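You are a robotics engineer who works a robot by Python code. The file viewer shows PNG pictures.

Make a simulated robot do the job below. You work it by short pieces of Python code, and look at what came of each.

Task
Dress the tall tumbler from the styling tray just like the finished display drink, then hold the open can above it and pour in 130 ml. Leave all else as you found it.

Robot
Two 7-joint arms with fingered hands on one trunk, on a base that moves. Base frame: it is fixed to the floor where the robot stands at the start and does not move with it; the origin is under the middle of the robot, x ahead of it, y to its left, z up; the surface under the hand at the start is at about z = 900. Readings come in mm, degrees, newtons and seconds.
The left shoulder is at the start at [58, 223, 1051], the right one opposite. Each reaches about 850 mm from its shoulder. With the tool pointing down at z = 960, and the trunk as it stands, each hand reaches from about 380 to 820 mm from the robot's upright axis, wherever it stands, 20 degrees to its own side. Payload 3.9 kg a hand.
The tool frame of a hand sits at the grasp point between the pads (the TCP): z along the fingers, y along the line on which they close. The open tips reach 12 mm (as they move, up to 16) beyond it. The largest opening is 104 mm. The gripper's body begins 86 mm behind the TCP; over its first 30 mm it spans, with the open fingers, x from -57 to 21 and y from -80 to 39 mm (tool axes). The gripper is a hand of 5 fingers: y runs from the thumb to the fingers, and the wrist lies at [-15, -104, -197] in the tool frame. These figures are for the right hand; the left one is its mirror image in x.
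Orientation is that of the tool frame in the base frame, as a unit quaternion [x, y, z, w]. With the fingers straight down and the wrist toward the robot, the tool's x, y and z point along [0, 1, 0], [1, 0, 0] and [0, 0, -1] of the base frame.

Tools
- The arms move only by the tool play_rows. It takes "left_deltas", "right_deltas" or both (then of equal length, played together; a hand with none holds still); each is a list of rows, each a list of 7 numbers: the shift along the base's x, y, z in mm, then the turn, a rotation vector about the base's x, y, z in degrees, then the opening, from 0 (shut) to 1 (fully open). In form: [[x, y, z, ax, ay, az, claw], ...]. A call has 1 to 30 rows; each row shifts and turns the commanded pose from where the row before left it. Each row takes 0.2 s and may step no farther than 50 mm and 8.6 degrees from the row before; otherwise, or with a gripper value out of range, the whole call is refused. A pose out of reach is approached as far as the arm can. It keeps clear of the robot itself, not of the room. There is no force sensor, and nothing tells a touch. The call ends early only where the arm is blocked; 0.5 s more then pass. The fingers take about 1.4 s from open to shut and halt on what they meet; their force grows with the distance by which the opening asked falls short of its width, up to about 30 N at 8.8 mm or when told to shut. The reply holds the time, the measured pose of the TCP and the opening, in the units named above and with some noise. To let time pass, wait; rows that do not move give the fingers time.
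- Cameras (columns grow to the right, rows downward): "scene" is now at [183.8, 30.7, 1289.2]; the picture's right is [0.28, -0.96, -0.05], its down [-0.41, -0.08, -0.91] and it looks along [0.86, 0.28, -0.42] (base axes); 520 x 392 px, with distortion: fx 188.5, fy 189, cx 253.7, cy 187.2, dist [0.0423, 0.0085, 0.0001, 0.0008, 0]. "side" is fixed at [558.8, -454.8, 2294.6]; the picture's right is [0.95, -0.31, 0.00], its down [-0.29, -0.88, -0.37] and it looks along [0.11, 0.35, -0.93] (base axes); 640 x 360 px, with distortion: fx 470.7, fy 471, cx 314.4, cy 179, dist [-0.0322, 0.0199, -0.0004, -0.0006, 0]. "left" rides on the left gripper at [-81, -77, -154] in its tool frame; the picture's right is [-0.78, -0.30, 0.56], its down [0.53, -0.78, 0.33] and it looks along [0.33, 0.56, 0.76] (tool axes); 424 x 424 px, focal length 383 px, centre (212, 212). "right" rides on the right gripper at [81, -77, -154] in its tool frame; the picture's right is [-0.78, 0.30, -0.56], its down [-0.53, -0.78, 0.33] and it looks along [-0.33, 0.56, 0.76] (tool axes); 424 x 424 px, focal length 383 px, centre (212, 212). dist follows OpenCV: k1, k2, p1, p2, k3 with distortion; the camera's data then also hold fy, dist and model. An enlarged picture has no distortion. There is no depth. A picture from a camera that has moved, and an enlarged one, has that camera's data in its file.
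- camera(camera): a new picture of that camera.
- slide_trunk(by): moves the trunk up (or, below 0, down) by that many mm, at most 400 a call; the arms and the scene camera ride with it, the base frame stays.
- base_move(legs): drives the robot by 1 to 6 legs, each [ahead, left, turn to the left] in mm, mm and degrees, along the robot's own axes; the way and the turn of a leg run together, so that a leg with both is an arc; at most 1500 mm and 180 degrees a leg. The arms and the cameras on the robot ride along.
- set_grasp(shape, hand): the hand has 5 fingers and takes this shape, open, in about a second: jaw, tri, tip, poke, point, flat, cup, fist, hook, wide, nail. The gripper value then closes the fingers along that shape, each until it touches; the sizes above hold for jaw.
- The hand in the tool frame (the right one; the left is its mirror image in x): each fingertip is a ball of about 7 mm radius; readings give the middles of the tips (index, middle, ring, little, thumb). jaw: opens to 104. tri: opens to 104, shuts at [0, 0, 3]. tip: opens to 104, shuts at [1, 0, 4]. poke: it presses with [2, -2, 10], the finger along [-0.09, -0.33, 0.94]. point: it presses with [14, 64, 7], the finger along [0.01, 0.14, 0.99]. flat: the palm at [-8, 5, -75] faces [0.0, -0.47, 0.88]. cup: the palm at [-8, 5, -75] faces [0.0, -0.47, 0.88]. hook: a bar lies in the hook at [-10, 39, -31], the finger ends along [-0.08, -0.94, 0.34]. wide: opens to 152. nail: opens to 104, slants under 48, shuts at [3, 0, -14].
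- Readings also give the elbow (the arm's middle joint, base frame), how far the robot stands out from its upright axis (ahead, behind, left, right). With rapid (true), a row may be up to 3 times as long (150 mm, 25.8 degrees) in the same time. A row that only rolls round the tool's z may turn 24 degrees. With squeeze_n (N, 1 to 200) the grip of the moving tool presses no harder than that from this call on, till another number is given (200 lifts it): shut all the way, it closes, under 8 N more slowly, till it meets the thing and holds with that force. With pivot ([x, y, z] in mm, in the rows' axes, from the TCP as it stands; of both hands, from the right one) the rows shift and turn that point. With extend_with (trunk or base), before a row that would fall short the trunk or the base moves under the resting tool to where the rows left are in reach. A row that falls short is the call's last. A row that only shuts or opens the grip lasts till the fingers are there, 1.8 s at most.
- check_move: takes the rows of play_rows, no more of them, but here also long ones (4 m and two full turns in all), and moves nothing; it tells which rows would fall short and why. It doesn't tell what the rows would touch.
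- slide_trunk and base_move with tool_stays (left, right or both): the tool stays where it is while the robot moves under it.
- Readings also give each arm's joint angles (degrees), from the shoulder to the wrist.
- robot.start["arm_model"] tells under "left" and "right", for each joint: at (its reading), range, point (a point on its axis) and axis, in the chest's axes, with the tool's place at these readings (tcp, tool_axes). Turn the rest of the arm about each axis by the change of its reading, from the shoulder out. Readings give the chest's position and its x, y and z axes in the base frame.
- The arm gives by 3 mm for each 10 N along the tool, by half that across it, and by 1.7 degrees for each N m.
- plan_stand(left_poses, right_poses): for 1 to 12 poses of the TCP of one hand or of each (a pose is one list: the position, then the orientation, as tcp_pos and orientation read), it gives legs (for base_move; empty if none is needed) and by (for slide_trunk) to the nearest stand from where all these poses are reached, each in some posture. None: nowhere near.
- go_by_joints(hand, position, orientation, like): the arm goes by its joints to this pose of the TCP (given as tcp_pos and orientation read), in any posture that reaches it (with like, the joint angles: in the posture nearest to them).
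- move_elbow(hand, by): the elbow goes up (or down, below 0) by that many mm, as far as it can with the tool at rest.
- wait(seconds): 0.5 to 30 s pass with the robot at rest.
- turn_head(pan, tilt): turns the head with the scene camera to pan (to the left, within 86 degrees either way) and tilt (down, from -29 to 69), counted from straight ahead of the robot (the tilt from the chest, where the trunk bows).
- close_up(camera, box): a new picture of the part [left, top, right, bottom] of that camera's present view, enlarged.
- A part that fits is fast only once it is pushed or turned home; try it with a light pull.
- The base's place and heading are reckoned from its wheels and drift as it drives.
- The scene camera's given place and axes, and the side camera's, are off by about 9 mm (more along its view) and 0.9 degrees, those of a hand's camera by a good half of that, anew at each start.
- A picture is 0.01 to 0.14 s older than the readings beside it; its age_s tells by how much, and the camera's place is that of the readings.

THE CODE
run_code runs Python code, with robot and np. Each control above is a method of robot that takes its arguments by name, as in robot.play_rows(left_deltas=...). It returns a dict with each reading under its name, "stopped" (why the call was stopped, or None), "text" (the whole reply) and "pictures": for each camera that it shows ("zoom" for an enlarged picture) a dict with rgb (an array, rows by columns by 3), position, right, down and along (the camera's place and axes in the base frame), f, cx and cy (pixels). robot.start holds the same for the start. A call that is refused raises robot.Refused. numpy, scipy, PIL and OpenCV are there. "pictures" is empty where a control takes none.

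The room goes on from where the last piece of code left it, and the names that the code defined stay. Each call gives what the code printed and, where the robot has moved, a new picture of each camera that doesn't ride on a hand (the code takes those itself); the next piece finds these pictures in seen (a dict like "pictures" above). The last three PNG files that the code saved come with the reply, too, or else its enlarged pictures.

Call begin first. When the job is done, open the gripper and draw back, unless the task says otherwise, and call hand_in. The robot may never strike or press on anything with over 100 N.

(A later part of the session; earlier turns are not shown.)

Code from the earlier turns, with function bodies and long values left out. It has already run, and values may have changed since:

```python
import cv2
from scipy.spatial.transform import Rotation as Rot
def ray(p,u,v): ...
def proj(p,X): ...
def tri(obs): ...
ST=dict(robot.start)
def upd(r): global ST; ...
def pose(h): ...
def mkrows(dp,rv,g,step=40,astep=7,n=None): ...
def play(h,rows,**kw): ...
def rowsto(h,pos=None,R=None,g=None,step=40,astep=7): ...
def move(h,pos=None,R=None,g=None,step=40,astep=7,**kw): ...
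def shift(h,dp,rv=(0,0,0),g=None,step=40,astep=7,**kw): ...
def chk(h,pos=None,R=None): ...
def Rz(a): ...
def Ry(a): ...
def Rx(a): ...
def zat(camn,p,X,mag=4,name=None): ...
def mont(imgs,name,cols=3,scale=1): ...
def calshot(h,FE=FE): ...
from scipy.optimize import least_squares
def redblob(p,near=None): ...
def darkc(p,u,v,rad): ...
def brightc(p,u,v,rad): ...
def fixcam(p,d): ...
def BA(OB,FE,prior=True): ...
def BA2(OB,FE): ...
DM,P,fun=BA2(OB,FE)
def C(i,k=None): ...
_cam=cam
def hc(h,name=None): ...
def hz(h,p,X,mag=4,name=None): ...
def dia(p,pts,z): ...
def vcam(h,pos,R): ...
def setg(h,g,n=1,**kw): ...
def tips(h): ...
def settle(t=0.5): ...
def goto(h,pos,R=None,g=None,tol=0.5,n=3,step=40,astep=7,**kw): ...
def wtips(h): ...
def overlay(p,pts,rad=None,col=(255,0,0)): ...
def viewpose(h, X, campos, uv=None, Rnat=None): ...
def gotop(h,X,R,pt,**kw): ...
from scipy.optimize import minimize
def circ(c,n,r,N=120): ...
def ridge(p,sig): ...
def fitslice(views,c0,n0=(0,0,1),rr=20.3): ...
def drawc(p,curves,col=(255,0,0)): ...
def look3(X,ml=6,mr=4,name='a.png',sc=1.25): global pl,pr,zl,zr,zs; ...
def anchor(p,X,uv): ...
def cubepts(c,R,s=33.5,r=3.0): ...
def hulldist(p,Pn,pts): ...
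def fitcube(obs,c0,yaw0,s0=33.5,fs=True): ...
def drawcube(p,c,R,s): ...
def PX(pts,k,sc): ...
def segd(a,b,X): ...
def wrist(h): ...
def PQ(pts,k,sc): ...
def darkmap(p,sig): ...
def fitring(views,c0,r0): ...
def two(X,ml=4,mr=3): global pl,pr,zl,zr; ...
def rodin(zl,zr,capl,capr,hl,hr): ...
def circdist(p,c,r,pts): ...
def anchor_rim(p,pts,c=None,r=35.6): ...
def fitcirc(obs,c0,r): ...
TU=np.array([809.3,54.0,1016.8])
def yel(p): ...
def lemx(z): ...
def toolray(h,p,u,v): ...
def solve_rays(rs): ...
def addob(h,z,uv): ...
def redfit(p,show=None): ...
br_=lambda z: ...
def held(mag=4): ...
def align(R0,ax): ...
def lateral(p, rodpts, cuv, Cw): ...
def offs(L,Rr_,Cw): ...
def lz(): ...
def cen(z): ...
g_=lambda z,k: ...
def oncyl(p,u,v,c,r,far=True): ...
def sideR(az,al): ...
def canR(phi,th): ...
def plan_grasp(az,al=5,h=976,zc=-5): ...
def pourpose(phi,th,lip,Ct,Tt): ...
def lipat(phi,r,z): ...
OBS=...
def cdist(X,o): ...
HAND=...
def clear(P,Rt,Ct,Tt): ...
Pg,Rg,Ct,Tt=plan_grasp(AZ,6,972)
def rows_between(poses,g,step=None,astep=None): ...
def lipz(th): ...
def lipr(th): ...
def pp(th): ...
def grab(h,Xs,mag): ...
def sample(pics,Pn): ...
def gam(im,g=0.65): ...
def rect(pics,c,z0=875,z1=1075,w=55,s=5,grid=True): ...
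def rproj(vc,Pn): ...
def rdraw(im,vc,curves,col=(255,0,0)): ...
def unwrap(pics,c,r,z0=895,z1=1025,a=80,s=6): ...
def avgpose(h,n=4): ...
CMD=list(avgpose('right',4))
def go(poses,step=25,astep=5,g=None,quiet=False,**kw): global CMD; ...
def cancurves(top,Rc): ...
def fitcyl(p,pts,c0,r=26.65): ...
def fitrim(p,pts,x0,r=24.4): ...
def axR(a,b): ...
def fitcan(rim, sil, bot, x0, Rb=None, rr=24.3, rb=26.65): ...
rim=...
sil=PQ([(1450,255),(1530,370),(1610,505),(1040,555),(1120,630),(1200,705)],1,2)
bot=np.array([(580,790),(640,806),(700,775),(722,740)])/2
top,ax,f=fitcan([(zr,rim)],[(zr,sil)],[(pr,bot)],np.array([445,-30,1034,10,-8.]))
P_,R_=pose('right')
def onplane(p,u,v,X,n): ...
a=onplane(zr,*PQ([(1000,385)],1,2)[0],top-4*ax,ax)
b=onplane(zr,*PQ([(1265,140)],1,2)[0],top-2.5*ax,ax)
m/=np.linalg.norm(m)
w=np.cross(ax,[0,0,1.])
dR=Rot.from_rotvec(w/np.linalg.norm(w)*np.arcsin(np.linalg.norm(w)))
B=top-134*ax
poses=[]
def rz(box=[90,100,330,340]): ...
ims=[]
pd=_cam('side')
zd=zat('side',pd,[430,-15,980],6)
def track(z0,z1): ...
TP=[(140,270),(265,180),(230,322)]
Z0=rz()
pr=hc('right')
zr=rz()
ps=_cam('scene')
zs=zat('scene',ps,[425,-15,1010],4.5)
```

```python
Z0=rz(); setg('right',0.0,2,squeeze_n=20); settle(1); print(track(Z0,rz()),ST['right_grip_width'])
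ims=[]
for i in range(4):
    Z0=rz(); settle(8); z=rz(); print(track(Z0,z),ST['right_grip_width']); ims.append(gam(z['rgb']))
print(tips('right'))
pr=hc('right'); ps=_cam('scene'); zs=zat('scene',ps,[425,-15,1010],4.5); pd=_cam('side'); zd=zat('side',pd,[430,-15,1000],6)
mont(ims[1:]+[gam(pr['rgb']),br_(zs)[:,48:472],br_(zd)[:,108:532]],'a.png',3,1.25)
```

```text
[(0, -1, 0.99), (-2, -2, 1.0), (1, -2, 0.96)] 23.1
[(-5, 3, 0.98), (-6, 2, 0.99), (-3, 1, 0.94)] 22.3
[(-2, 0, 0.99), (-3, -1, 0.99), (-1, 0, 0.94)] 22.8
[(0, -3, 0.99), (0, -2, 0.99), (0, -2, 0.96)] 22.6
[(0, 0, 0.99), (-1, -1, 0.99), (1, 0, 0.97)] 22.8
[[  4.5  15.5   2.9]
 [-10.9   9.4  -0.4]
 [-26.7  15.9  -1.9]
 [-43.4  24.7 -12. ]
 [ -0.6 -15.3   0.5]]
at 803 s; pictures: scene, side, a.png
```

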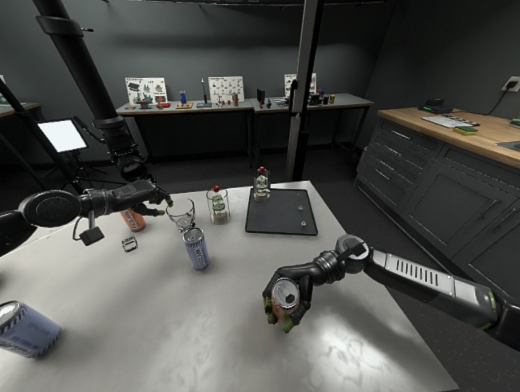

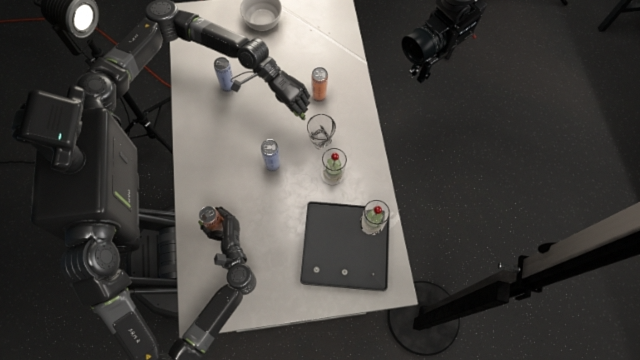

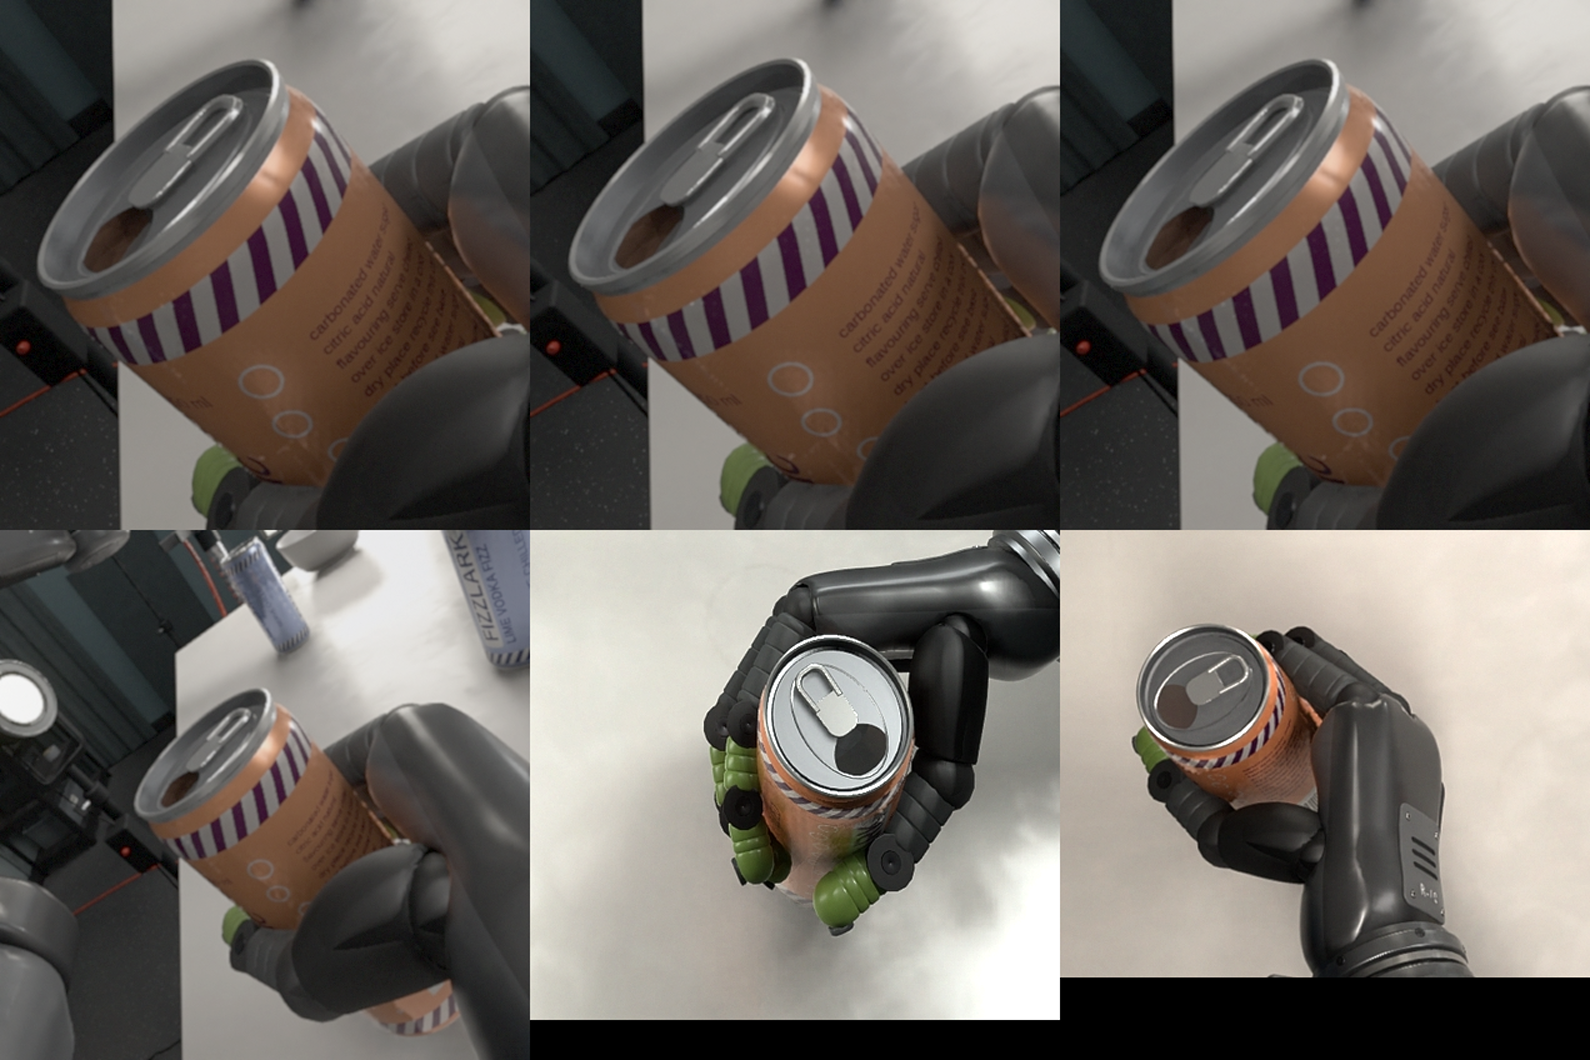

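```python
pr=hc('right'); zr=rz(); ZREF=zr; PREF=pose('right')
mont([gam(pr['rgb']),gam(zr['rgb'])],'a.png',2,2)
```

```text
at 803 s; pictures: a.png
```

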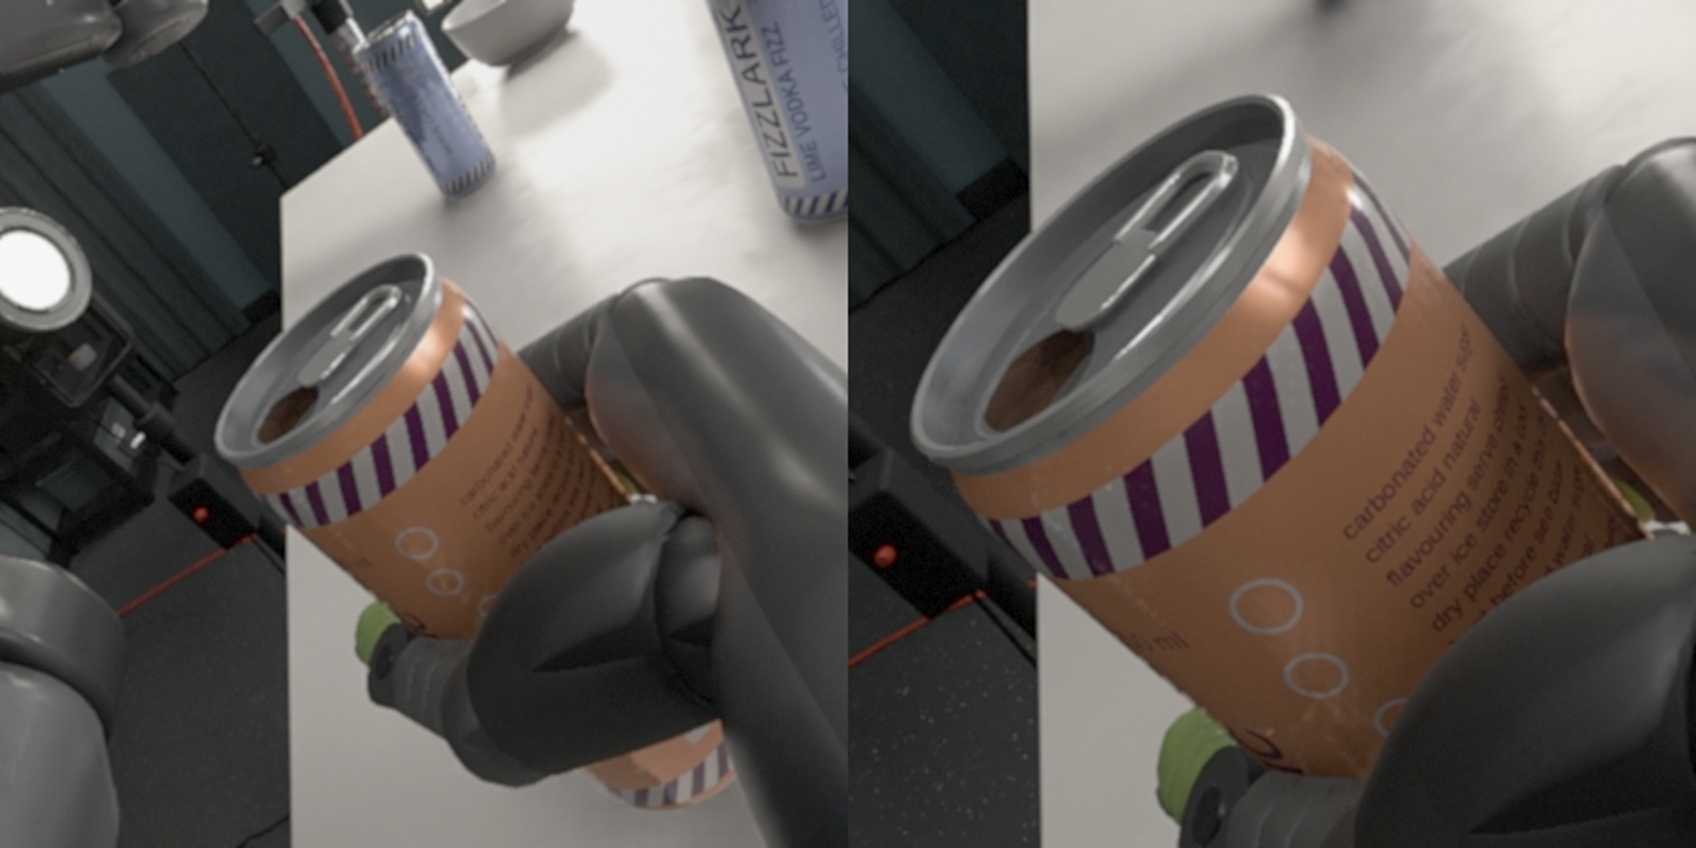

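```python
rim=PQ([(1262,97),(1190,115),(1090,180),(990,290),(930,385),(917,430),(965,450),(1070,400),(1170,310),(1250,215),(1288,135)],1,2)
sil=PQ([(1420,245),(1530,385),(1640,525),(1040,575),(1120,643),(1195,706)],1,2)
bot=np.array([(612,792),(665,808),(715,790),(735,770)])/2
top,ax,f=fitcan([(zr,rim)],[(zr,sil)],[(pr,bot)],np.array([412,-15,1058,-5,3.])); P_,R_=pose('right')
print(top,ax*100,'tilt',np.degrees(np.arccos(ax[2])),f); print('bottom',top-134*ax,'tool: top',R_.inv().apply(top-P_),'axis',R_.inv().apply(ax)*100)
a=onplane(zr,*PQ([(985,425)],1,2)[0],top-4*ax,ax); b=onplane(zr,*PQ([(1232,155)],1,2)[0],top-2.5*ax,ax); m=a-b; m-=ax*(m@ax); m/=np.linalg.norm(m); print('mouth',m,np.degrees(np.arctan2(m[1],m[0])),R_.inv().apply(m))
def setcan(top,ax,m,P_,R_):
    global Ct,Tt
    m=m-ax*(m@ax); m=m/np.linalg.norm(m); Ct=R_.inv()*Rot.from_matrix(np.array([m,np.cross(ax,m),ax]).T); Tt=R_.inv().apply(top-P_)
setcan(top,ax,m,P_,R_)
# mouth direction from the side camera (nearly straight above)
a=onplane(zd,(1158-1060)/1.25+108,(716-530)/1.25,top-4*ax,ax); b=onplane(zd,(1248-1060)/1.25+108,(661-530)/1.25,top-2.5*ax,ax); d=a-b; print('side cam mouth dir',np.degrees(np.arctan2(d[1],d[0])))
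a=onplane(zs,(878-530)/1.25+48,(772-530)/1.25,top-4*ax,ax); b=onplane(zs,(803-530)/1.25+48,(668-530)/1.25,top-2.5*ax,ax); d=a-b; print('head cam mouth dir',np.degrees(np.arctan2(d[1],d[0])))
HAND.update({'thumbtip':([0,-16,1],10),'thumbip':([0,-30,-14],12),'thumb2':([0,-42,-42],13),'thumb3':([0,-40,-80],22),'index':([6,16,2],10),'knuck':([10,38,-35],14),'little':([-45,30,-25],12)})
for phi in (75,85,92):
    for th,r_,zl_ in ((25,32,1068),(33,25,1060),(45,24,1046),(65,24,1038),(82,25,1035)):
        P,Rt=pourpose(phi,th,lipat(phi,r_,zl_),Ct,Tt); print(phi,th,'wr',P+Rt.apply([-15,-104,-197]),clear(P,Rt,Ct,Tt))
```

```text
[ 415.2  -16.  1058.2] [-7.8  5.9 99.5] tilt 5.639486964295368 [ 0.1  0.3  0.5  0.3  0.3  0.2  0.   0.2  0.2  0.   0.2  0.6  0.1  0.3  0.1 -0.1 -0.3 -0.5  0.  -0.1 -0.2]
bottom [425.7 -23.9 924.8] tool: top [ 55.1   5.5 -44.3] axis [ 97.4   8.3 -21.2]
mouth [-1.  -0.2 -0.1] -169.63358980692465 [ 0.2 -0.8  0.5]
side cam mouth dir -166.22971852474046
head cam mouth dir -164.21408962505058
75 25 wr [ 600.1   28.2 1040.4] {'tumb': ('thumbip', 0), 'cherry': ('thumbip', 25), 'disp': ('little', 57), 'blue': ('wrist', 46), 'rocks': ('thumb2', 119), 'tray': ('can', 35)}
75 33 wr [ 601.1   31.7 1039.2] {'tumb': ('thumbip', 2), 'cherry': ('can', 19), 'disp': ('little', 56), 'blue': ('wrist', 42), 'rocks': ('thumb2', 119), 'tray': ('can', 36)}
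75 45 wr [ 600.5   29.6 1036.1] {'tumb': ('can', 9), 'cherry': ('can', 12), 'disp': ('little', 53), 'blue': ('cam', 40), 'rocks': ('can', 119), 'tray': ('can', 39)}
75 65 wr [ 600.4   29.4 1047.1] {'tumb': ('can', 11), 'cherry': ('can', 12), 'disp': ('can', 49), 'blue': ('cam', 23), 'rocks': ('cam', 103), 'tray': ('can', 69)}
75 82 wr [ 601.5   33.3 1059.4] {'tumb': ('can', 13), 'cherry': ('can', 13), 'disp': ('can', 48), 'blue': ('cam', 13), 'rocks': ('cam', 92), 'tray': ('thumbip', 93)}
85 25 wr [ 607.8   -7.7 1040.4] {'tumb': ('thumbip', 0), 'cherry': ('thumbip', 25), 'disp': ('little', 42), 'blue': ('wrist', 78), 'rocks': ('thumbip', 122), 'tray': ('can', 35)}
85 33 wr [ 608.1   -4.1 1039.2] {'tumb': ('thumbip', 2), 'cherry': ('can', 19), 'disp': ('little', 40), 'blue': ('cam', 71), 'rocks': ('thumbip', 123), 'tray': ('can', 36)}
85 45 wr [ 607.9   -6.3 1036.1] {'tumb': ('can', 9), 'cherry': ('can', 12), 'disp': ('can', 33), 'blue': ('cam', 53), 'rocks': ('can', 120), 'tray': ('can', 39)}
85 65 wr [ 607.9   -6.5 1047.1] {'tumb': ('can', 11), 'cherry': ('can', 12), 'disp': ('can', 24), 'blue': ('cam', 35), 'rocks': ('can', 117), 'tray': ('can', 69)}
85 82 wr [ 608.2   -2.5 1059.4] {'tumb': ('can', 13), 'cherry': ('can', 13), 'disp': ('can', 22), 'blue': ('cam', 24), 'rocks': ('cam', 108), 'tray': ('thumbip', 93)}
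92 25 wr [ 616.8  -31.8 1040.4] {'tumb': ('thumbip', 0), 'cherry': ('thumbip', 25), 'disp': ('little', 34), 'blue': ('cam', 98), 'rocks': ('thumbip', 122), 'tray': ('can', 35)}
92 33 wr [ 616.7  -28.2 1039.2] {'tumb': ('thumbip', 2), 'cherry': ('can', 19), 'disp': ('little', 33), 'blue': ('cam', 83), 'rocks': ('thumbip', 123), 'tray': ('can', 36)}
92 45 wr [ 616.8  -30.4 1036.1] {'tumb': ('can', 9), 'cherry': ('can', 12), 'disp': ('can', 22), 'blue': ('cam', 65), 'rocks': ('can', 120), 'tray': ('can', 39)}
92 65 wr [ 616.8  -30.6 1047.1] {'tumb': ('can', 11), 'cherry': ('can', 12), 'disp': ('can', 10), 'blue': ('cam', 47), 'rocks': ('can', 117), 'tray': ('can', 69)}
92 82 wr [ 616.6  -26.6 1059.4] {'tumb': ('can', 13), 'cherry': ('can', 13), 'disp': ('can', 8), 'blue': ('cam', 37), 'rocks': ('can', 117), 'tray': ('thumbip', 93)}
at 803 s; pictures: none, as the robot has not moved
```

```python
a_=np.radians(-167.0); setcan(top,ax,np.array([np.cos(a_),np.sin(a_),-0.07]),P_,R_)
PHI=86; TUP=np.array([809.3,54.0])
def lip2(al,lat,z,phi=None):
    f=np.radians(PHI if phi is None else phi); u=np.array([np.cos(f),np.sin(f)]); n=np.array([-np.sin(f),np.cos(f)])
    return np.array([*(TUP+al*u+lat*n),z])
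TAB=np.array([[0,-40,1135],[15,-22,1120],[27,-9,1104],[33,-8,1098],[45,-9,1082],[55,-10,1066],[65,-11,1058],[80,-12,1056],[95,-12,1056]],float)
LAT=21.5
def pp(th): return pourpose(PHI,th,lip2(np.interp(th,TAB[:,0],TAB[:,1]),LAT,np.interp(th,TAB[:,0],TAB[:,2])),Ct,Tt)
OBS['cherry']=(TU[0],TU[1],12,1047)
for th in (0,15,27,33,40,45,50,55,60,65,72,80,90):
    P,Rt=pp(th); print(th,'wr',P+Rt.apply([-15,-104,-197]),clear(P,Rt,Ct,Tt))
def canpose(topc,yaw,th=0):
    Rt=canR(yaw,th)*Ct.inv(); return np.array(topc,float)-Rt.apply(Tt),Rt
T0=np.array([420.,-20,1120]); P1,R1=pp(0); T1=P1+R1.apply(Tt)
def carry(t): return canpose(T0+(T1-T0)*t+np.array([0,-50,0])*np.sin(np.pi*t),193+(PHI-193)*t)
path=[tuple(CMD),canpose([420,-20,1062],193)]+[carry(t) for t in np.linspace(0,1,6)]+[pp(th) for th in (15,27,45,65,80,90)]
print(robot.check_move(right_deltas=rows_between(path,0.0))['text'][:300])
for P,Rt in path[2:8]: print(P,'wr',P+Rt.apply([-15,-104,-197]),clear(P,Rt,Ct,Tt))
```

```text
0 wr [ 588.5    7.2 1090.1] {'tumb': ('can', 5), 'cherry': ('thumbtip', 22), 'disp': ('little', 77), 'blue': ('wrist', 82), 'rocks': ('can', 122), 'tray': ('can', 90)}
15 wr [ 589.    14.3 1082.3] {'tumb': ('can', 13), 'cherry': ('thumbtip', 13), 'disp': ('little', 72), 'blue': ('wrist', 73), 'rocks': ('thumbip', 117), 'tray': ('can', 79)}
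27 wr [ 589.5   20.2 1074. ] {'tumb': ('thumbip', 13), 'cherry': ('thumbtip', 11), 'disp': ('little', 70), 'blue': ('wrist', 64), 'rocks': ('thumbip', 111), 'tray': ('can', 73)}
33 wr [ 589.3   18.3 1072.3] {'tumb': ('thumbip', 10), 'cherry': ('thumbtip', 16), 'disp': ('little', 67), 'blue': ('wrist', 65), 'rocks': ('thumbip', 114), 'tray': ('can', 74)}
40 wr [ 589.1   14.9 1068.4] {'tumb': ('thumbip', 7), 'cherry': ('thumbip', 23), 'disp': ('can', 62), 'blue': ('wrist', 67), 'rocks': ('thumbip', 120), 'tray': ('can', 74)}
45 wr [ 588.9   12.9 1065.8] {'tumb': ('thumbip', 7), 'cherry': ('can', 24), 'disp': ('can', 58), 'blue': ('cam', 64), 'rocks': ('thumbip', 123), 'tray': ('can', 75)}
50 wr [ 588.8   11.2 1062. ] {'tumb': ('thumbip', 8), 'cherry': ('can', 21), 'disp': ('can', 54), 'blue': ('cam', 54), 'rocks': ('can', 124), 'tray': ('can', 75)}
55 wr [ 588.7    9.8 1058.3] {'tumb': ('thumbip', 11), 'cherry': ('can', 16), 'disp': ('can', 51), 'blue': ('cam', 44), 'rocks': ('can', 119), 'tray': ('can', 77)}
60 wr [ 588.7    8.8 1058.7] {'tumb': ('thumbip', 15), 'cherry': ('can', 15), 'disp': ('can', 49), 'blue': ('cam', 37), 'rocks': ('can', 117), 'tray': ('can', 82)}
65 wr [ 588.6    8.2 1059. ] {'tumb': ('thumbip', 19), 'cherry': ('can', 13), 'disp': ('can', 47), 'blue': ('cam', 30), 'rocks': ('can', 115), 'tray': ('can', 89)}
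72 wr [ 588.6    8.3 1064.2] {'tumb': ('thumbip', 24), 'cherry': ('can', 12), 'disp': ('can', 46), 'blue': ('cam', 24), 'rocks': ('can', 115), 'tray': ('can', 103)}
80 wr [ 588.7    9.2 1069.9] {'tumb': ('thumbip', 30), 'cherry': ('can', 12), 'disp': ('can', 46), 'blue': ('cam', 18), 'rocks': ('can', 115), 'tray': ('wrist', 111)}
90 wr [ 588.9   12.4 1078.1] {'tumb': ('can', 36), 'cherry': ('can', 12), 'disp': ('can', 53), 'blue': ('cam', 12), 'rocks': ('can', 115), 'tray': ('wrist', 119)}
every row is in reach
right fingertips at the last pose, as now bent (base frame): [[820.0, -18.0, 1074.0], [811.0, -33.0, 1073.0], [810.0, -47.0, 1083.0], [803.0, -60.0, 1098.0], [802.0, -24.0, 1051.0]]
[ 397.5    2.1 1056.5] wr [ 461.3 -211.1 1075.1] {'tumb': ('palm', 296), 'cherry': ('palm', 319), 'disp': ('palm', 329), 'blue': ('knuck', 201), 'rocks': ('little', 348), 'tray': ('can', 75)}
[ 479.8  -18.4 1059.5] wr [ 461.4 -240.2 1078.1] {'tumb': ('little', 251), 'cherry': ('knuck', 272), 'disp': ('palm', 284), 'blue': ('knuck', 174), 'rocks': ('little', 302), 'tray': ('can', 78)}
[ 563.9  -31.7 1062.5] wr [ 465.8 -231.5 1081.1] {'tumb': ('little', 193), 'cherry': ('knuck', 215), 'disp': ('knuck', 234), 'blue': ('index', 147), 'rocks': ('index', 265), 'tray': ('can', 81)}
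[ 648.1  -31.2 1065.5] wr [ 484.  -181.4 1084.1] {'tumb': ('index', 133), 'cherry': ('index', 150), 'disp': ('knuck', 164), 'blue': ('thumbtip', 133), 'rocks': ('index', 218), 'tray': ('can', 84)}
[ 731.   -16.6 1068.5] wr [ 523.3  -96.5 1087.1] {'tumb': ('can', 73), 'cherry': ('index', 84), 'disp': ('little', 109), 'blue': ('thumbip', 126), 'rocks': ('thumbtip', 169), 'tray': ('can', 87)}
[ 811.     5.9 1071.5] wr [ 588.5    7.2 1090.1] {'tumb': ('can', 5), 'cherry': ('thumbtip', 22), 'disp': ('little', 77), 'blue': ('wrist', 82), 'rocks': ('can', 122), 'tray': ('can', 90)}
at 803 s; pictures: scene, side
```

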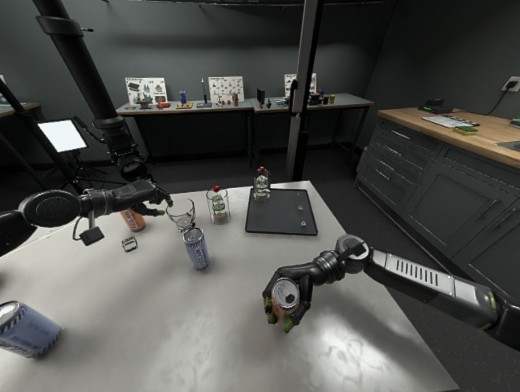

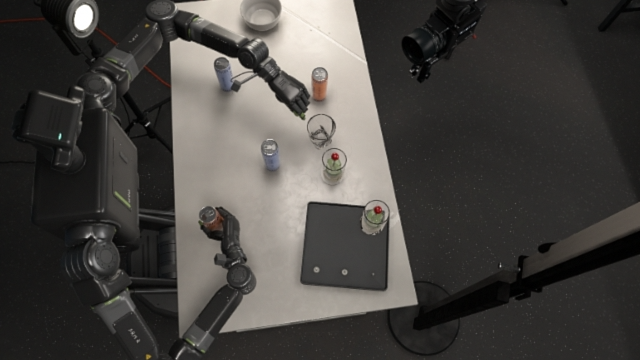

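```python
PHI=92; TAB[0]=[0,-62,1135]; TAB[1]=[15,-30,1120]
P1,R1=pp(0); T1=P1+R1.apply(Tt)
def smooth(n): t=np.linspace(0,1,n+1)[1:]; return t*t*(3-2*t)
def glide(pose1,n):
    P0,R0=CMD; rv=(pose1[1]*R0.inv()).as_rotvec()
    return go([(P0+(pose1[0]-P0)*t,Rot.from_rotvec(rv*t)*R0) for t in smooth(n)],step=45,astep=8)
glide(canpose([420,-20,1064],193),6); glide(carry(0),8)
for t0,t1 in ((0,0.33),(0.33,0.66),(0.66,1.0)):
    go([carry(t0+(t1-t0)*t) for t in smooth(14)],step=45,astep=8); print(ST['right_joint angles'])
    if ST['right_elbow'][2]<1035:
        upd(robot.move_elbow(hand='right',by=50)); print('elbow raised',ST['right_elbow'])
settle(1); print(track(ZREF,rz()))
pl=hc('left'); pr=hc('right'); mont([gam(pl['rgb']),gam(pr['rgb'])],'a.png',2,2)
```

```text
at [ 396.6    0.6 1002.4] err [-0.9 -1.5  1.9] ang 0.32 elbow [209.8, -382.6, 1056.5] w 22.7 t 804.3
at [ 397.2    1.1 1058.6] err [-0.3 -1.   2.1] ang 0.25 elbow [213.7, -391.1, 1073.3] w 22.7 t 806.3
at [ 535.   -39.8 1063. ] err [-0.7 -3.1  1.6] ang 0.41 elbow [204.3, -401.2, 1086.9] w 22.6 t 809.4
[33.5, 62.0, -46.6, 114.0, 140.5, -31.8, 1.0]
at [ 676.7  -44.6 1066.7] err [ 0.6 -1.3  0.3] ang 0.37 elbow [294.9, -391.4, 1170.9] w 22.1 t 812.5
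[76.8, 56.4, -97.9, 112.6, 143.8, 20.5, 13.5]
at [ 782.2  -26.9 1067.9] err [-34.6 -11.3  -3.6] ang 8.52 elbow [384.9, -319.1, 1138.4] w 21.6 t 816.2
t: 816.2
left_tcp_pos: [752.9, 210.8, 1047.5]
left_orientation: [0.945, 0.214, 0.119, 0.216]
left_grip_width: 13.2
left_shape: tip
left_fingertips: [[-0.2, 14.6, 4.4], [9.3, -4.0, -47.3], [23.9, -7.6, -55.3], [36.2, -7.6, -61.4], [-0.2, -15.8, 3.4]]
left_joint angles: [71.2, 60.1, -72.0, 98.8, 103.3, -29.9, -33.6]
left_elbow: [441.5, 578.8, 1166.8]
right_tcp_pos: [782.2, -26.9, 1067.9]
right_orientation: [0.71, 0.31, 0.602, -0.192]
right_grip_width: 21.6
right_shape: jaw
right_fingertips: [[6.1, 14.7, 3.1], [-11.0, 7.5, 0.0], [-27.7, 15.8, -1.5], [-43.2, 24.6, -11.9], [-0.6, -15.3, 0.5]]
right
[73.1, 35.4, -91.7, 100.5, 163.8, 52.4, -4.6]
[(19, -14, 0.8), (-12, 1, 0.99), (-6, 1, 0.28)]
at 817 s; pictures: scene, side, a.png
```

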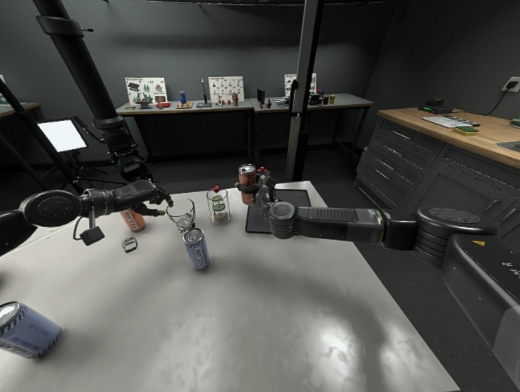

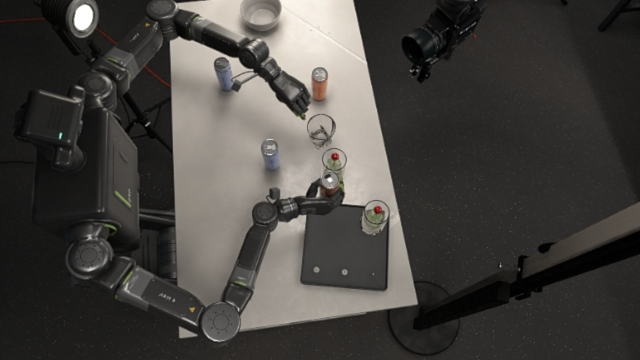

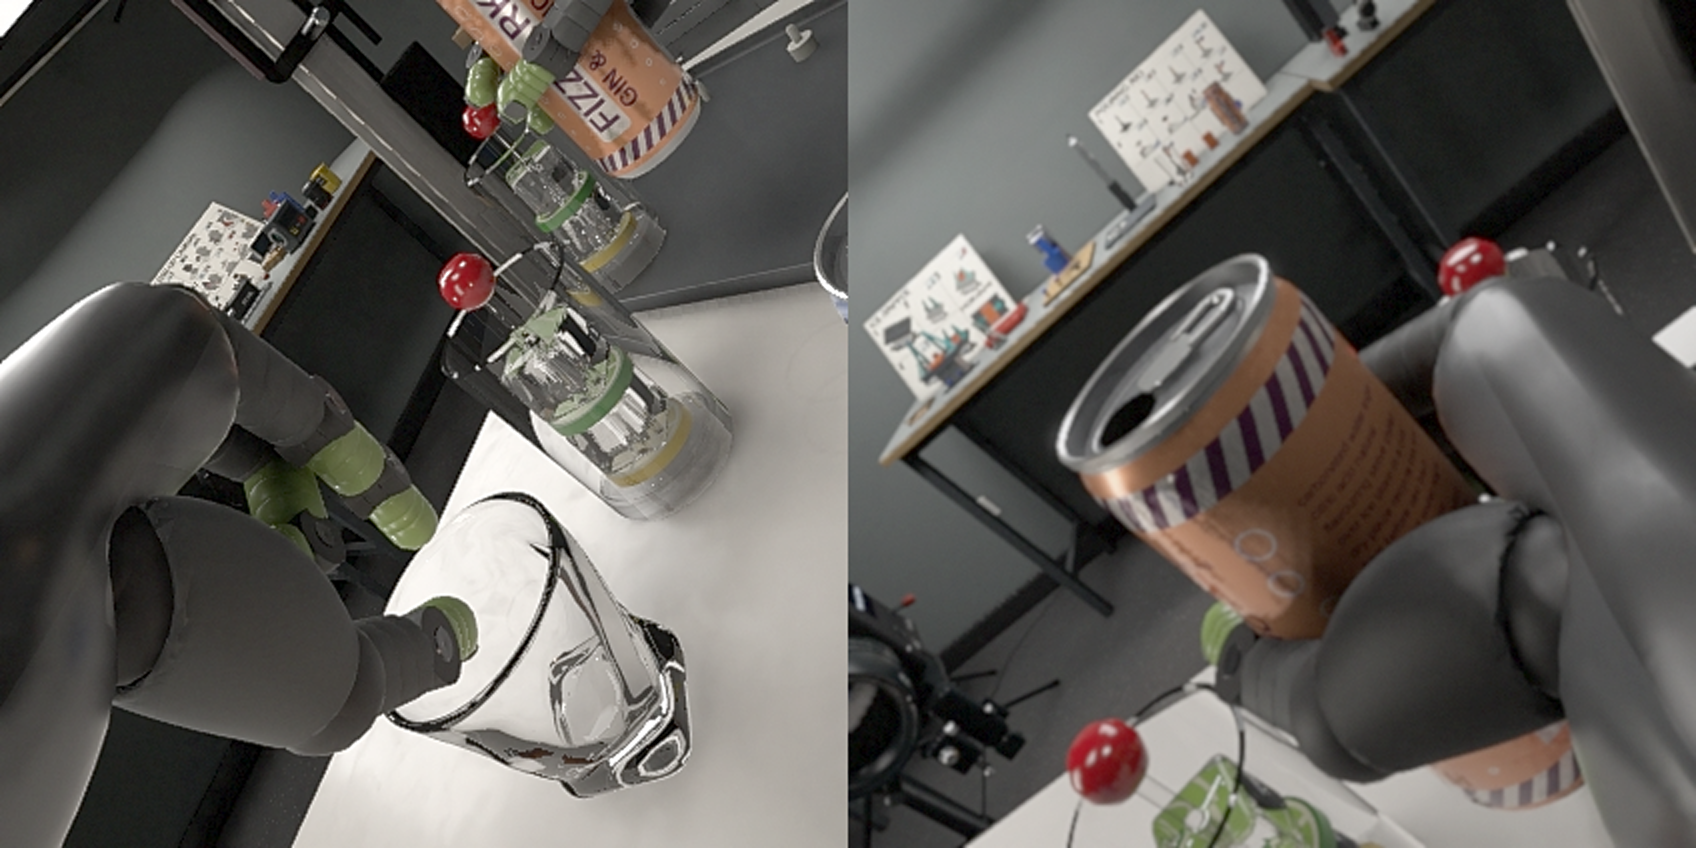

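```python
print([ (k,ST[k]) for k in ST if 'reach' in k or 'short' in k][:4])
AM=robot.start['arm_model']['right']
def fk(q,AM=AM):
    Rm=np.eye(3); t=np.zeros(3); pts=[]
    for i in range(7):
        a=np.array(AM['axis'][i]); p=np.array(AM['point'][i]); pts.append(Rm@p+t)
        Ri=Rot.from_rotvec(a/np.linalg.norm(a)*np.radians(q[i]-AM['at'][i])).as_matrix()
        t=Rm@(p-Ri@p)+t; Rm=Rm@Ri
    C=np.array(ST['chest axes']).T; c=np.array(ST['chest position'])
    return C@(Rm@np.array(AM['tcp'])+t)+c, Rot.from_matrix(C@Rm@np.array(AM['tool_axes']).T), np.array(pts)@C.T+c
q0=np.array(ST['right_joint angles']); P,Rt,pts=fk(q0); print(P,pose('right')[0],np.degrees((Rt*pose('right')[1].inv()).magnitude()),pts[3],ST['right_elbow'])
def ik(P,Rt,q0,ez):
    def res(q):
        p,R_,pts=fk(q); return np.r_[p-P,np.degrees((R_*Rt.inv()).as_rotvec())*4,(pts[3][2]-ez)*0.2]
    s=least_squares(res,q0); return s.x,np.abs(s.fun).max(),fk(s.x)[2][3]
for ez in (1050,1100,1150,1200,1250):
    q=q0.copy(); print('elbow z',ez)
    for th in (0,30,55,80):
        q,e,el=ik(*pp(th),q,ez); print('  ',th,q,round(e,1),el)
```

```text
[('left hand out of reach, approached as far as the arm can', 'row 1'), ('right hand out of reach, approached as far as the arm can', 'row 10 (row 10: joint 5 at its end (1 is at the shoulder); short by 8.0 mm and 2.0 degrees)')]
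[ 780.5  -25.3 1070.2] [ 782.   -26.4 1067.9] 0.13363652384445693 [ 385.  -318.1 1135.8] [382.6, -320.6, 1134.5]
elbow z 1050
   0 [ 55.5  22.9 -64.7  92.3 163.   56.  -27.8] 0.0 [ 387.8 -255.  1050. ]
   30 [ 56.7  19.  -69.7  89.6 154.8  60.6 -50.1] 0.0 [ 399.5 -235.  1050. ]
   55 [ 56.5  20.4 -71.6  88.7 149.   59.4 -69.3] 0.0 [ 395.7 -241.9 1050. ]
   80 [ 56.4  20.4 -69.7  89.7 145.9  57.8 -94.4] 0.0 [ 395.7 -241.9 1050. ]
elbow z 1100
   0 [ 66.5  26.1 -80.2  92.3 166.1  59.1 -14.8] 0.0 [ 405.3 -273.6 1100. ]
   30 [ 67.6  21.3 -85.   89.6 160.   64.9 -38.4] 0.0 [ 419.7 -250.1 1100. ]
   55 [ 67.6  22.3 -87.3  88.6 154.5  64.8 -58.1] 0.0 [ 416.8 -255.2 1100. ]
   80 [ 67.4  22.7 -85.1  89.7 151.1  63.8 -83.3] 0.0 [ 415.9 -256.8 1100. ]
elbow z 1150
   0 [ 77.5  26.4 -95.3  92.3 169.6  61.3  -2.9] 0.0 [ 420.7 -278.1 1150. ]
   30 [ 78.2  20.9 -99.6  89.6 165.6  68.1 -27.2] 0.0 [ 436.7 -250.9 1150. ]
   55 [  78.3   21.5 -102.4   88.6  160.5   69.   -47.2] 0.0 [ 435. -254. 1150.]
   80 [  78.1   22.2 -100.    89.7  156.8   68.5  -72.8] 0.0 [ 433.1 -257.5 1150. ]
elbow z 1200
   0 [  88.    24.3 -110.1   92.3  173.5   62.9    8.9] 0.0 [ 434.3 -269.7 1200. ]
   30 [  88.4   18.  -113.9   89.6  171.7   70.2  -15.9] 0.0 [ 450.6 -238.5 1200. ]
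   55 [  88.5   18.  -117.1   88.6  167.3   72.   -36. ] 0.0 [ 450.4 -238.9 1200. ]
   80 [  88.4   19.2 -114.6   89.7  163.3   72.2  -62. ] 0.0 [ 447.7 -244.8 1200. ]
elbow z 1250
   0 [  98.1   19.4 -124.8   92.2  177.9   63.7   21.5] 0.0 [ 445.8 -247.3 1250. ]
   30 [  98.    12.4 -128.4   89.6  178.7   71.2   -3.5] 0.0 [ 461.1 -210.7 1250. ]
   55 [  98.2   11.5 -132.2   88.6  175.3   73.9  -23.3] 0.0 [ 462.4 -207.  1250. ]
   80 [  98.1   13.4 -129.3   89.7  171.    74.8  -49.9] 0.0 [ 459.1 -216.4 1250. ]
at 817 s; pictures: none, as the robot has not moved
```

```python
upd(robot.move_elbow(hand='right',by=-65)); print(ST['right_elbow'],ST['right_joint angles'])
CMD=list(avgpose('right',5)); print(CMD[0], 'can axis',(CMD[1]*Ct).apply([0,0,1])*100,'top',CMD[0]+CMD[1].apply(Tt))
path=[tuple(CMD)]+[pp(th) for th in (12,20,27,35,45,55,65,75,85)]
print(robot.check_move(right_deltas=rows_between(path,0.0))['text'][:300])
for dx,dy in ((0,0),(100,0),(0,-80),(80,-80)):
    q=np.array(ST['right_joint angles']); out=[]
    for th in (0,30,55,80):
        P,Rt=pp(th); q,e,el=ik(P+[dx,dy,0],Rt,q,1075); out.append((round(q[4]),round(q[5])))
    print(dx,dy,out)
pr=hc('right'); zr=rz(); mont([gam(pr['rgb']),gam(zr['rgb'])],'a.png',2,2)
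```

```text
[377.0, -318.3, 1113.9] [67.9, 35.2, -84.9, 100.4, 163.7, 51.1, -9.8]
[ 782.   -23.8 1068.9] can axis [ -2.2  -0.3 100. ] top [ 757.5  -45.4 1131.8]
every row is in reach
right fingertips at the last pose, as now bent (base frame): [[828.0, -18.0, 1068.0], [822.0, -33.0, 1066.0], [821.0, -50.0, 1074.0], [815.0, -64.0, 1089.0], [811.0, -24.0, 1044.0]]
0 0 [(164, 58), (157, 63), (152, 62), (148, 61)]
100 0 [(162, 39), (152, 43), (145, 42), (140, 41)]
0 -80 [(167, 48), (158, 54), (151, 53), (148, 52)]
80 -80 [(167, 36), (156, 41), (148, 40), (144, 39)]
at 820 s; pictures: scene, side, a.png
```

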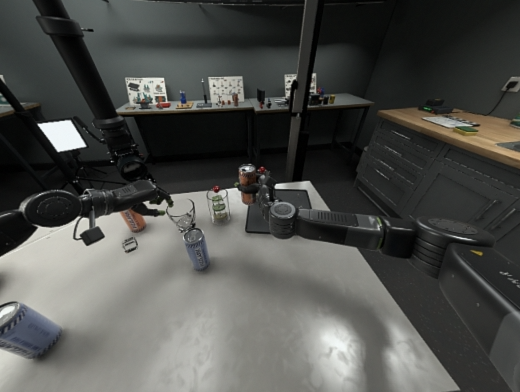

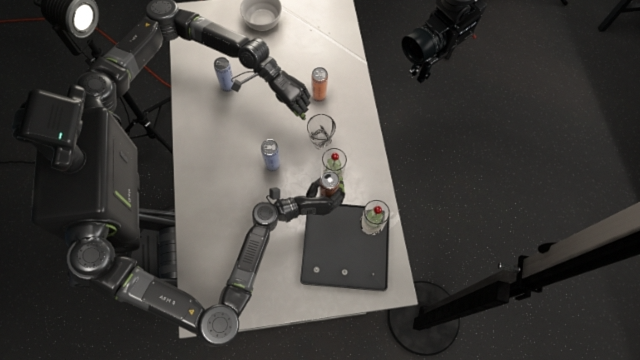

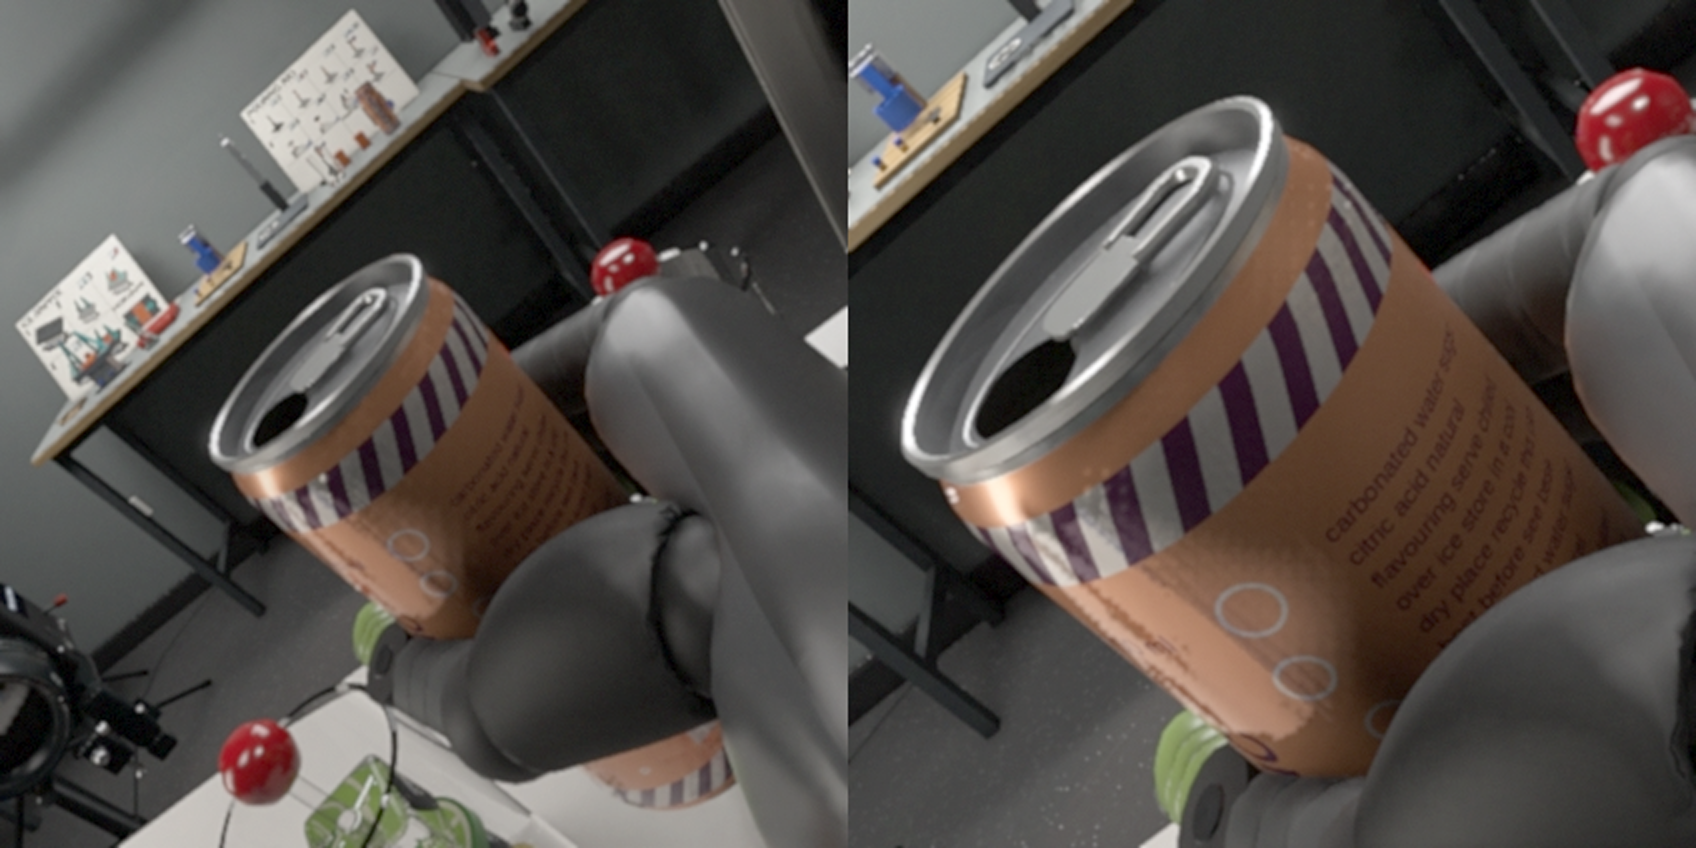

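```python
def refit(rim,sil,bot,mouth=None,extra=None):
    P_,R_=pose('right'); top0=P_+R_.apply(Tt); Rc=R_*Ct
    rl=[(zr,PQ(rim,1,2))]; sl=[(zr,PQ(sil,1,2))]; bl=[(pr,np.array(bot)/2)] if len(bot) else []
    top,ax,f=fitcan(rl,sl,bl,np.r_[top0,0.1,0.1],Rb=Rc)
    m=Rc.apply([1,0,0]); print('shift in can frame',Rc.inv().apply(top-top0),'axis change deg',np.degrees(Rc.inv().apply(ax)[:2]),'res',round(np.abs(f).max(),2))
    if mouth is not None:
        a=onplane(zr,*PQ([mouth[0]],1,2)[0],top-4*ax,ax); b=onplane(zr,*PQ([mouth[1]],1,2)[0],top-2.5*ax,ax); d=Rc.inv().apply(a-b); print('mouth yaw off',np.degrees(np.arctan2(d[1],d[0])))
    setcan(top,ax,m,P_,R_); print('Tt',Tt,'axis',Ct.apply([0,0,100]),'world tilt',round(np.degrees(np.arccos(ax[2])),2))
refit([(1245,99),(1180,118),(1080,183),(980,290),(920,385),(906,435),(950,456),(1050,402),(1150,312),(1232,215),(1268,135)],[(1420,260),(1530,405),(1625,520),(1035,580),(1120,650),(1190,708)],[(620,793),(670,808),(715,793),(735,775)],[(975,432),(1212,160)])
ZREF=zr
Pm,Rm_=pourpose(PHI,15,lip2(-45,LAT,1120),Ct,Tt); print(clear(Pm,Rm_,Ct,Tt)); print(robot.check_move(right_deltas=rows_between([tuple(CMD),(Pm,Rm_)],0.0))['text'][:30])
glide((Pm,Rm_),14); print(ST['right_joint angles']); settle(1)
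pl=hc('left'); pr=hc('right'); P_,R_=pose('right'); cur=cancurves(P_+R_.apply(Tt),R_*Ct)+[circ(TU,[0,0,1],35.6,200)]
mont([drawc({**pl,'rgb':gam(pl['rgb'])},cur,(0,255,255)),drawc({**pr,'rgb':gam(pr['rgb'])},cur,(0,255,255))],'a.png',2,2)
```

```text
shift in can frame [ 0.8 -2.9 -0.8] axis change deg [ 0.3 -0.7] res 0.95
mouth yaw off 0.3808975438134431
Tt [ 54.9   6.3 -41.3] axis [ 97.6   8.5 -19.8] world tilt 0.67
{'tumb': ('thumbip', 32), 'cherry': ('thumbip', 34), 'disp': ('little', 48), 'blue': ('wrist', 113), 'rocks': ('thumbip', 140), 'tray': ('can', 79)}
every row is in reach
right fi
at [ 815.4  -16.7 1060.4] err [ 0.7 -1.7 -1.5] ang 0.4 elbow [406.2, -272.9, 1103.8] w 22.9 t 823.5
[67.1, 26.0, -82.5, 92.6, 162.7, 61.3, -25.7]
at 824 s; pictures: scene, side, a.png
```

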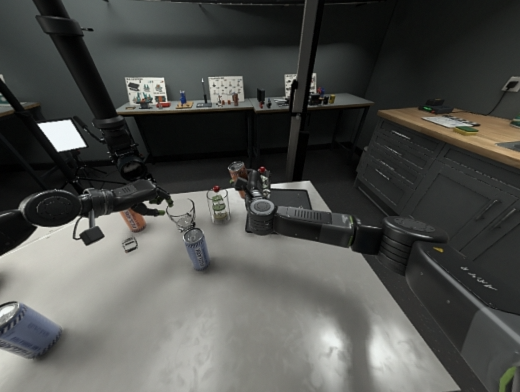

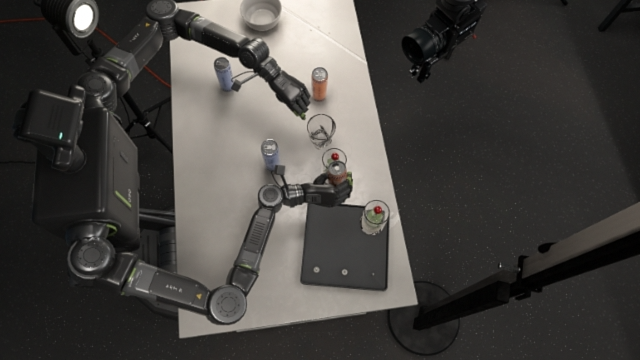

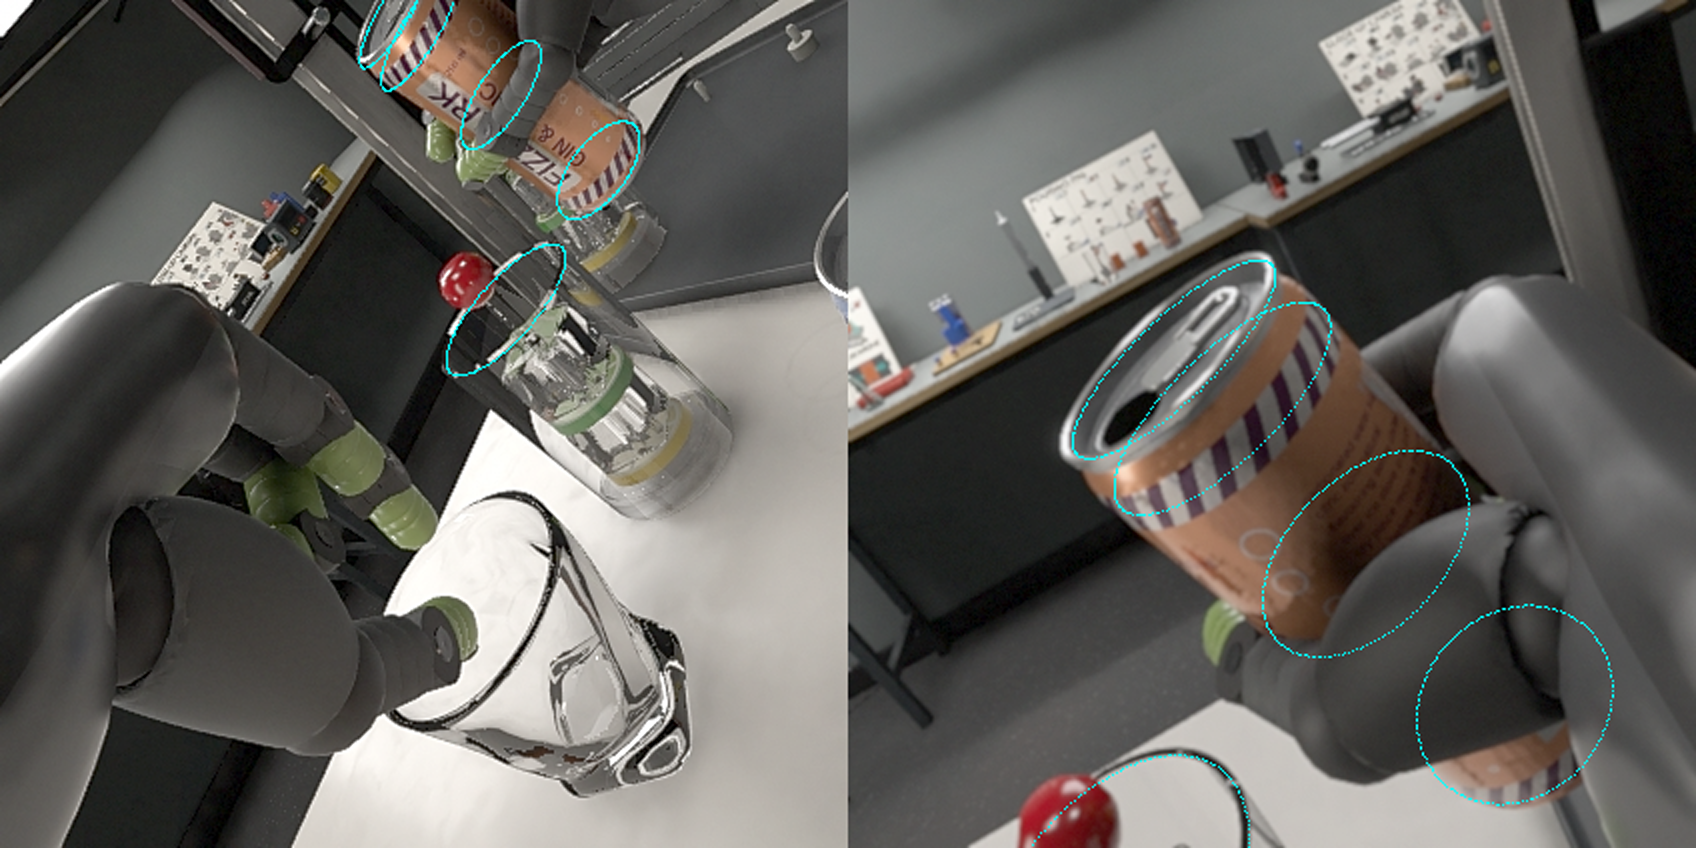

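```python
TAB=np.array([[15,-45,1120],[24,-10,1107],[27,-9,1104],[33,-8,1098],[45,-9,1082],[55,-10,1066],[65,-11,1058],[80,-12,1056],[95,-12,1056]],float)
print(clear(*pp(24),Ct,Tt)); glide(pp(24),12); TH=24; print(ST['right_joint angles']); settle(1)
def lipnow():
    P_,R_=pose('right'); return P_+R_.apply(Tt+Ct.apply([24.8,0,0]))
pl=hc('left'); zl=hz('left',pl,lipnow()-[0,0,35],2.5); pr=hc('right'); zr=rz(); P_,R_=pose('right'); cur=cancurves(P_+R_.apply(Tt),R_*Ct)+[circ(TU,[0,0,1],35.6,200)]
plumb=np.array([lipnow()-[0,0,k] for k in np.arange(0,82,1.)]); cur.append(plumb)
gd=lambda p,cur:drawc({**p,'rgb':gam(p['rgb'])},cur,(0,255,255))
mont([gd(zl,cur),gd(pr,cur)],'a.png',2,2); mont([gam(pr['rgb']),gam(zr['rgb'])],'b.png',2,2); print(lipnow())
```

```text
{'tumb': ('can', 13), 'cherry': ('thumbtip', 9), 'disp': ('little', 66), 'blue': ('wrist', 84), 'rocks': ('thumbip', 113), 'tray': ('can', 73)}
at [ 815.    10.8 1051.2] err [ 1.2 -0.4 -2.2] ang 0.29 elbow [421.8, -253.3, 1105.1] w 22.5 t 827.5
[68.6, 21.9, -86.5, 90.4, 161.0, 65.0, -31.1]
[ 789.8   43.1 1105.2]
at 828 s; pictures: scene, side, a.png, b.png
```

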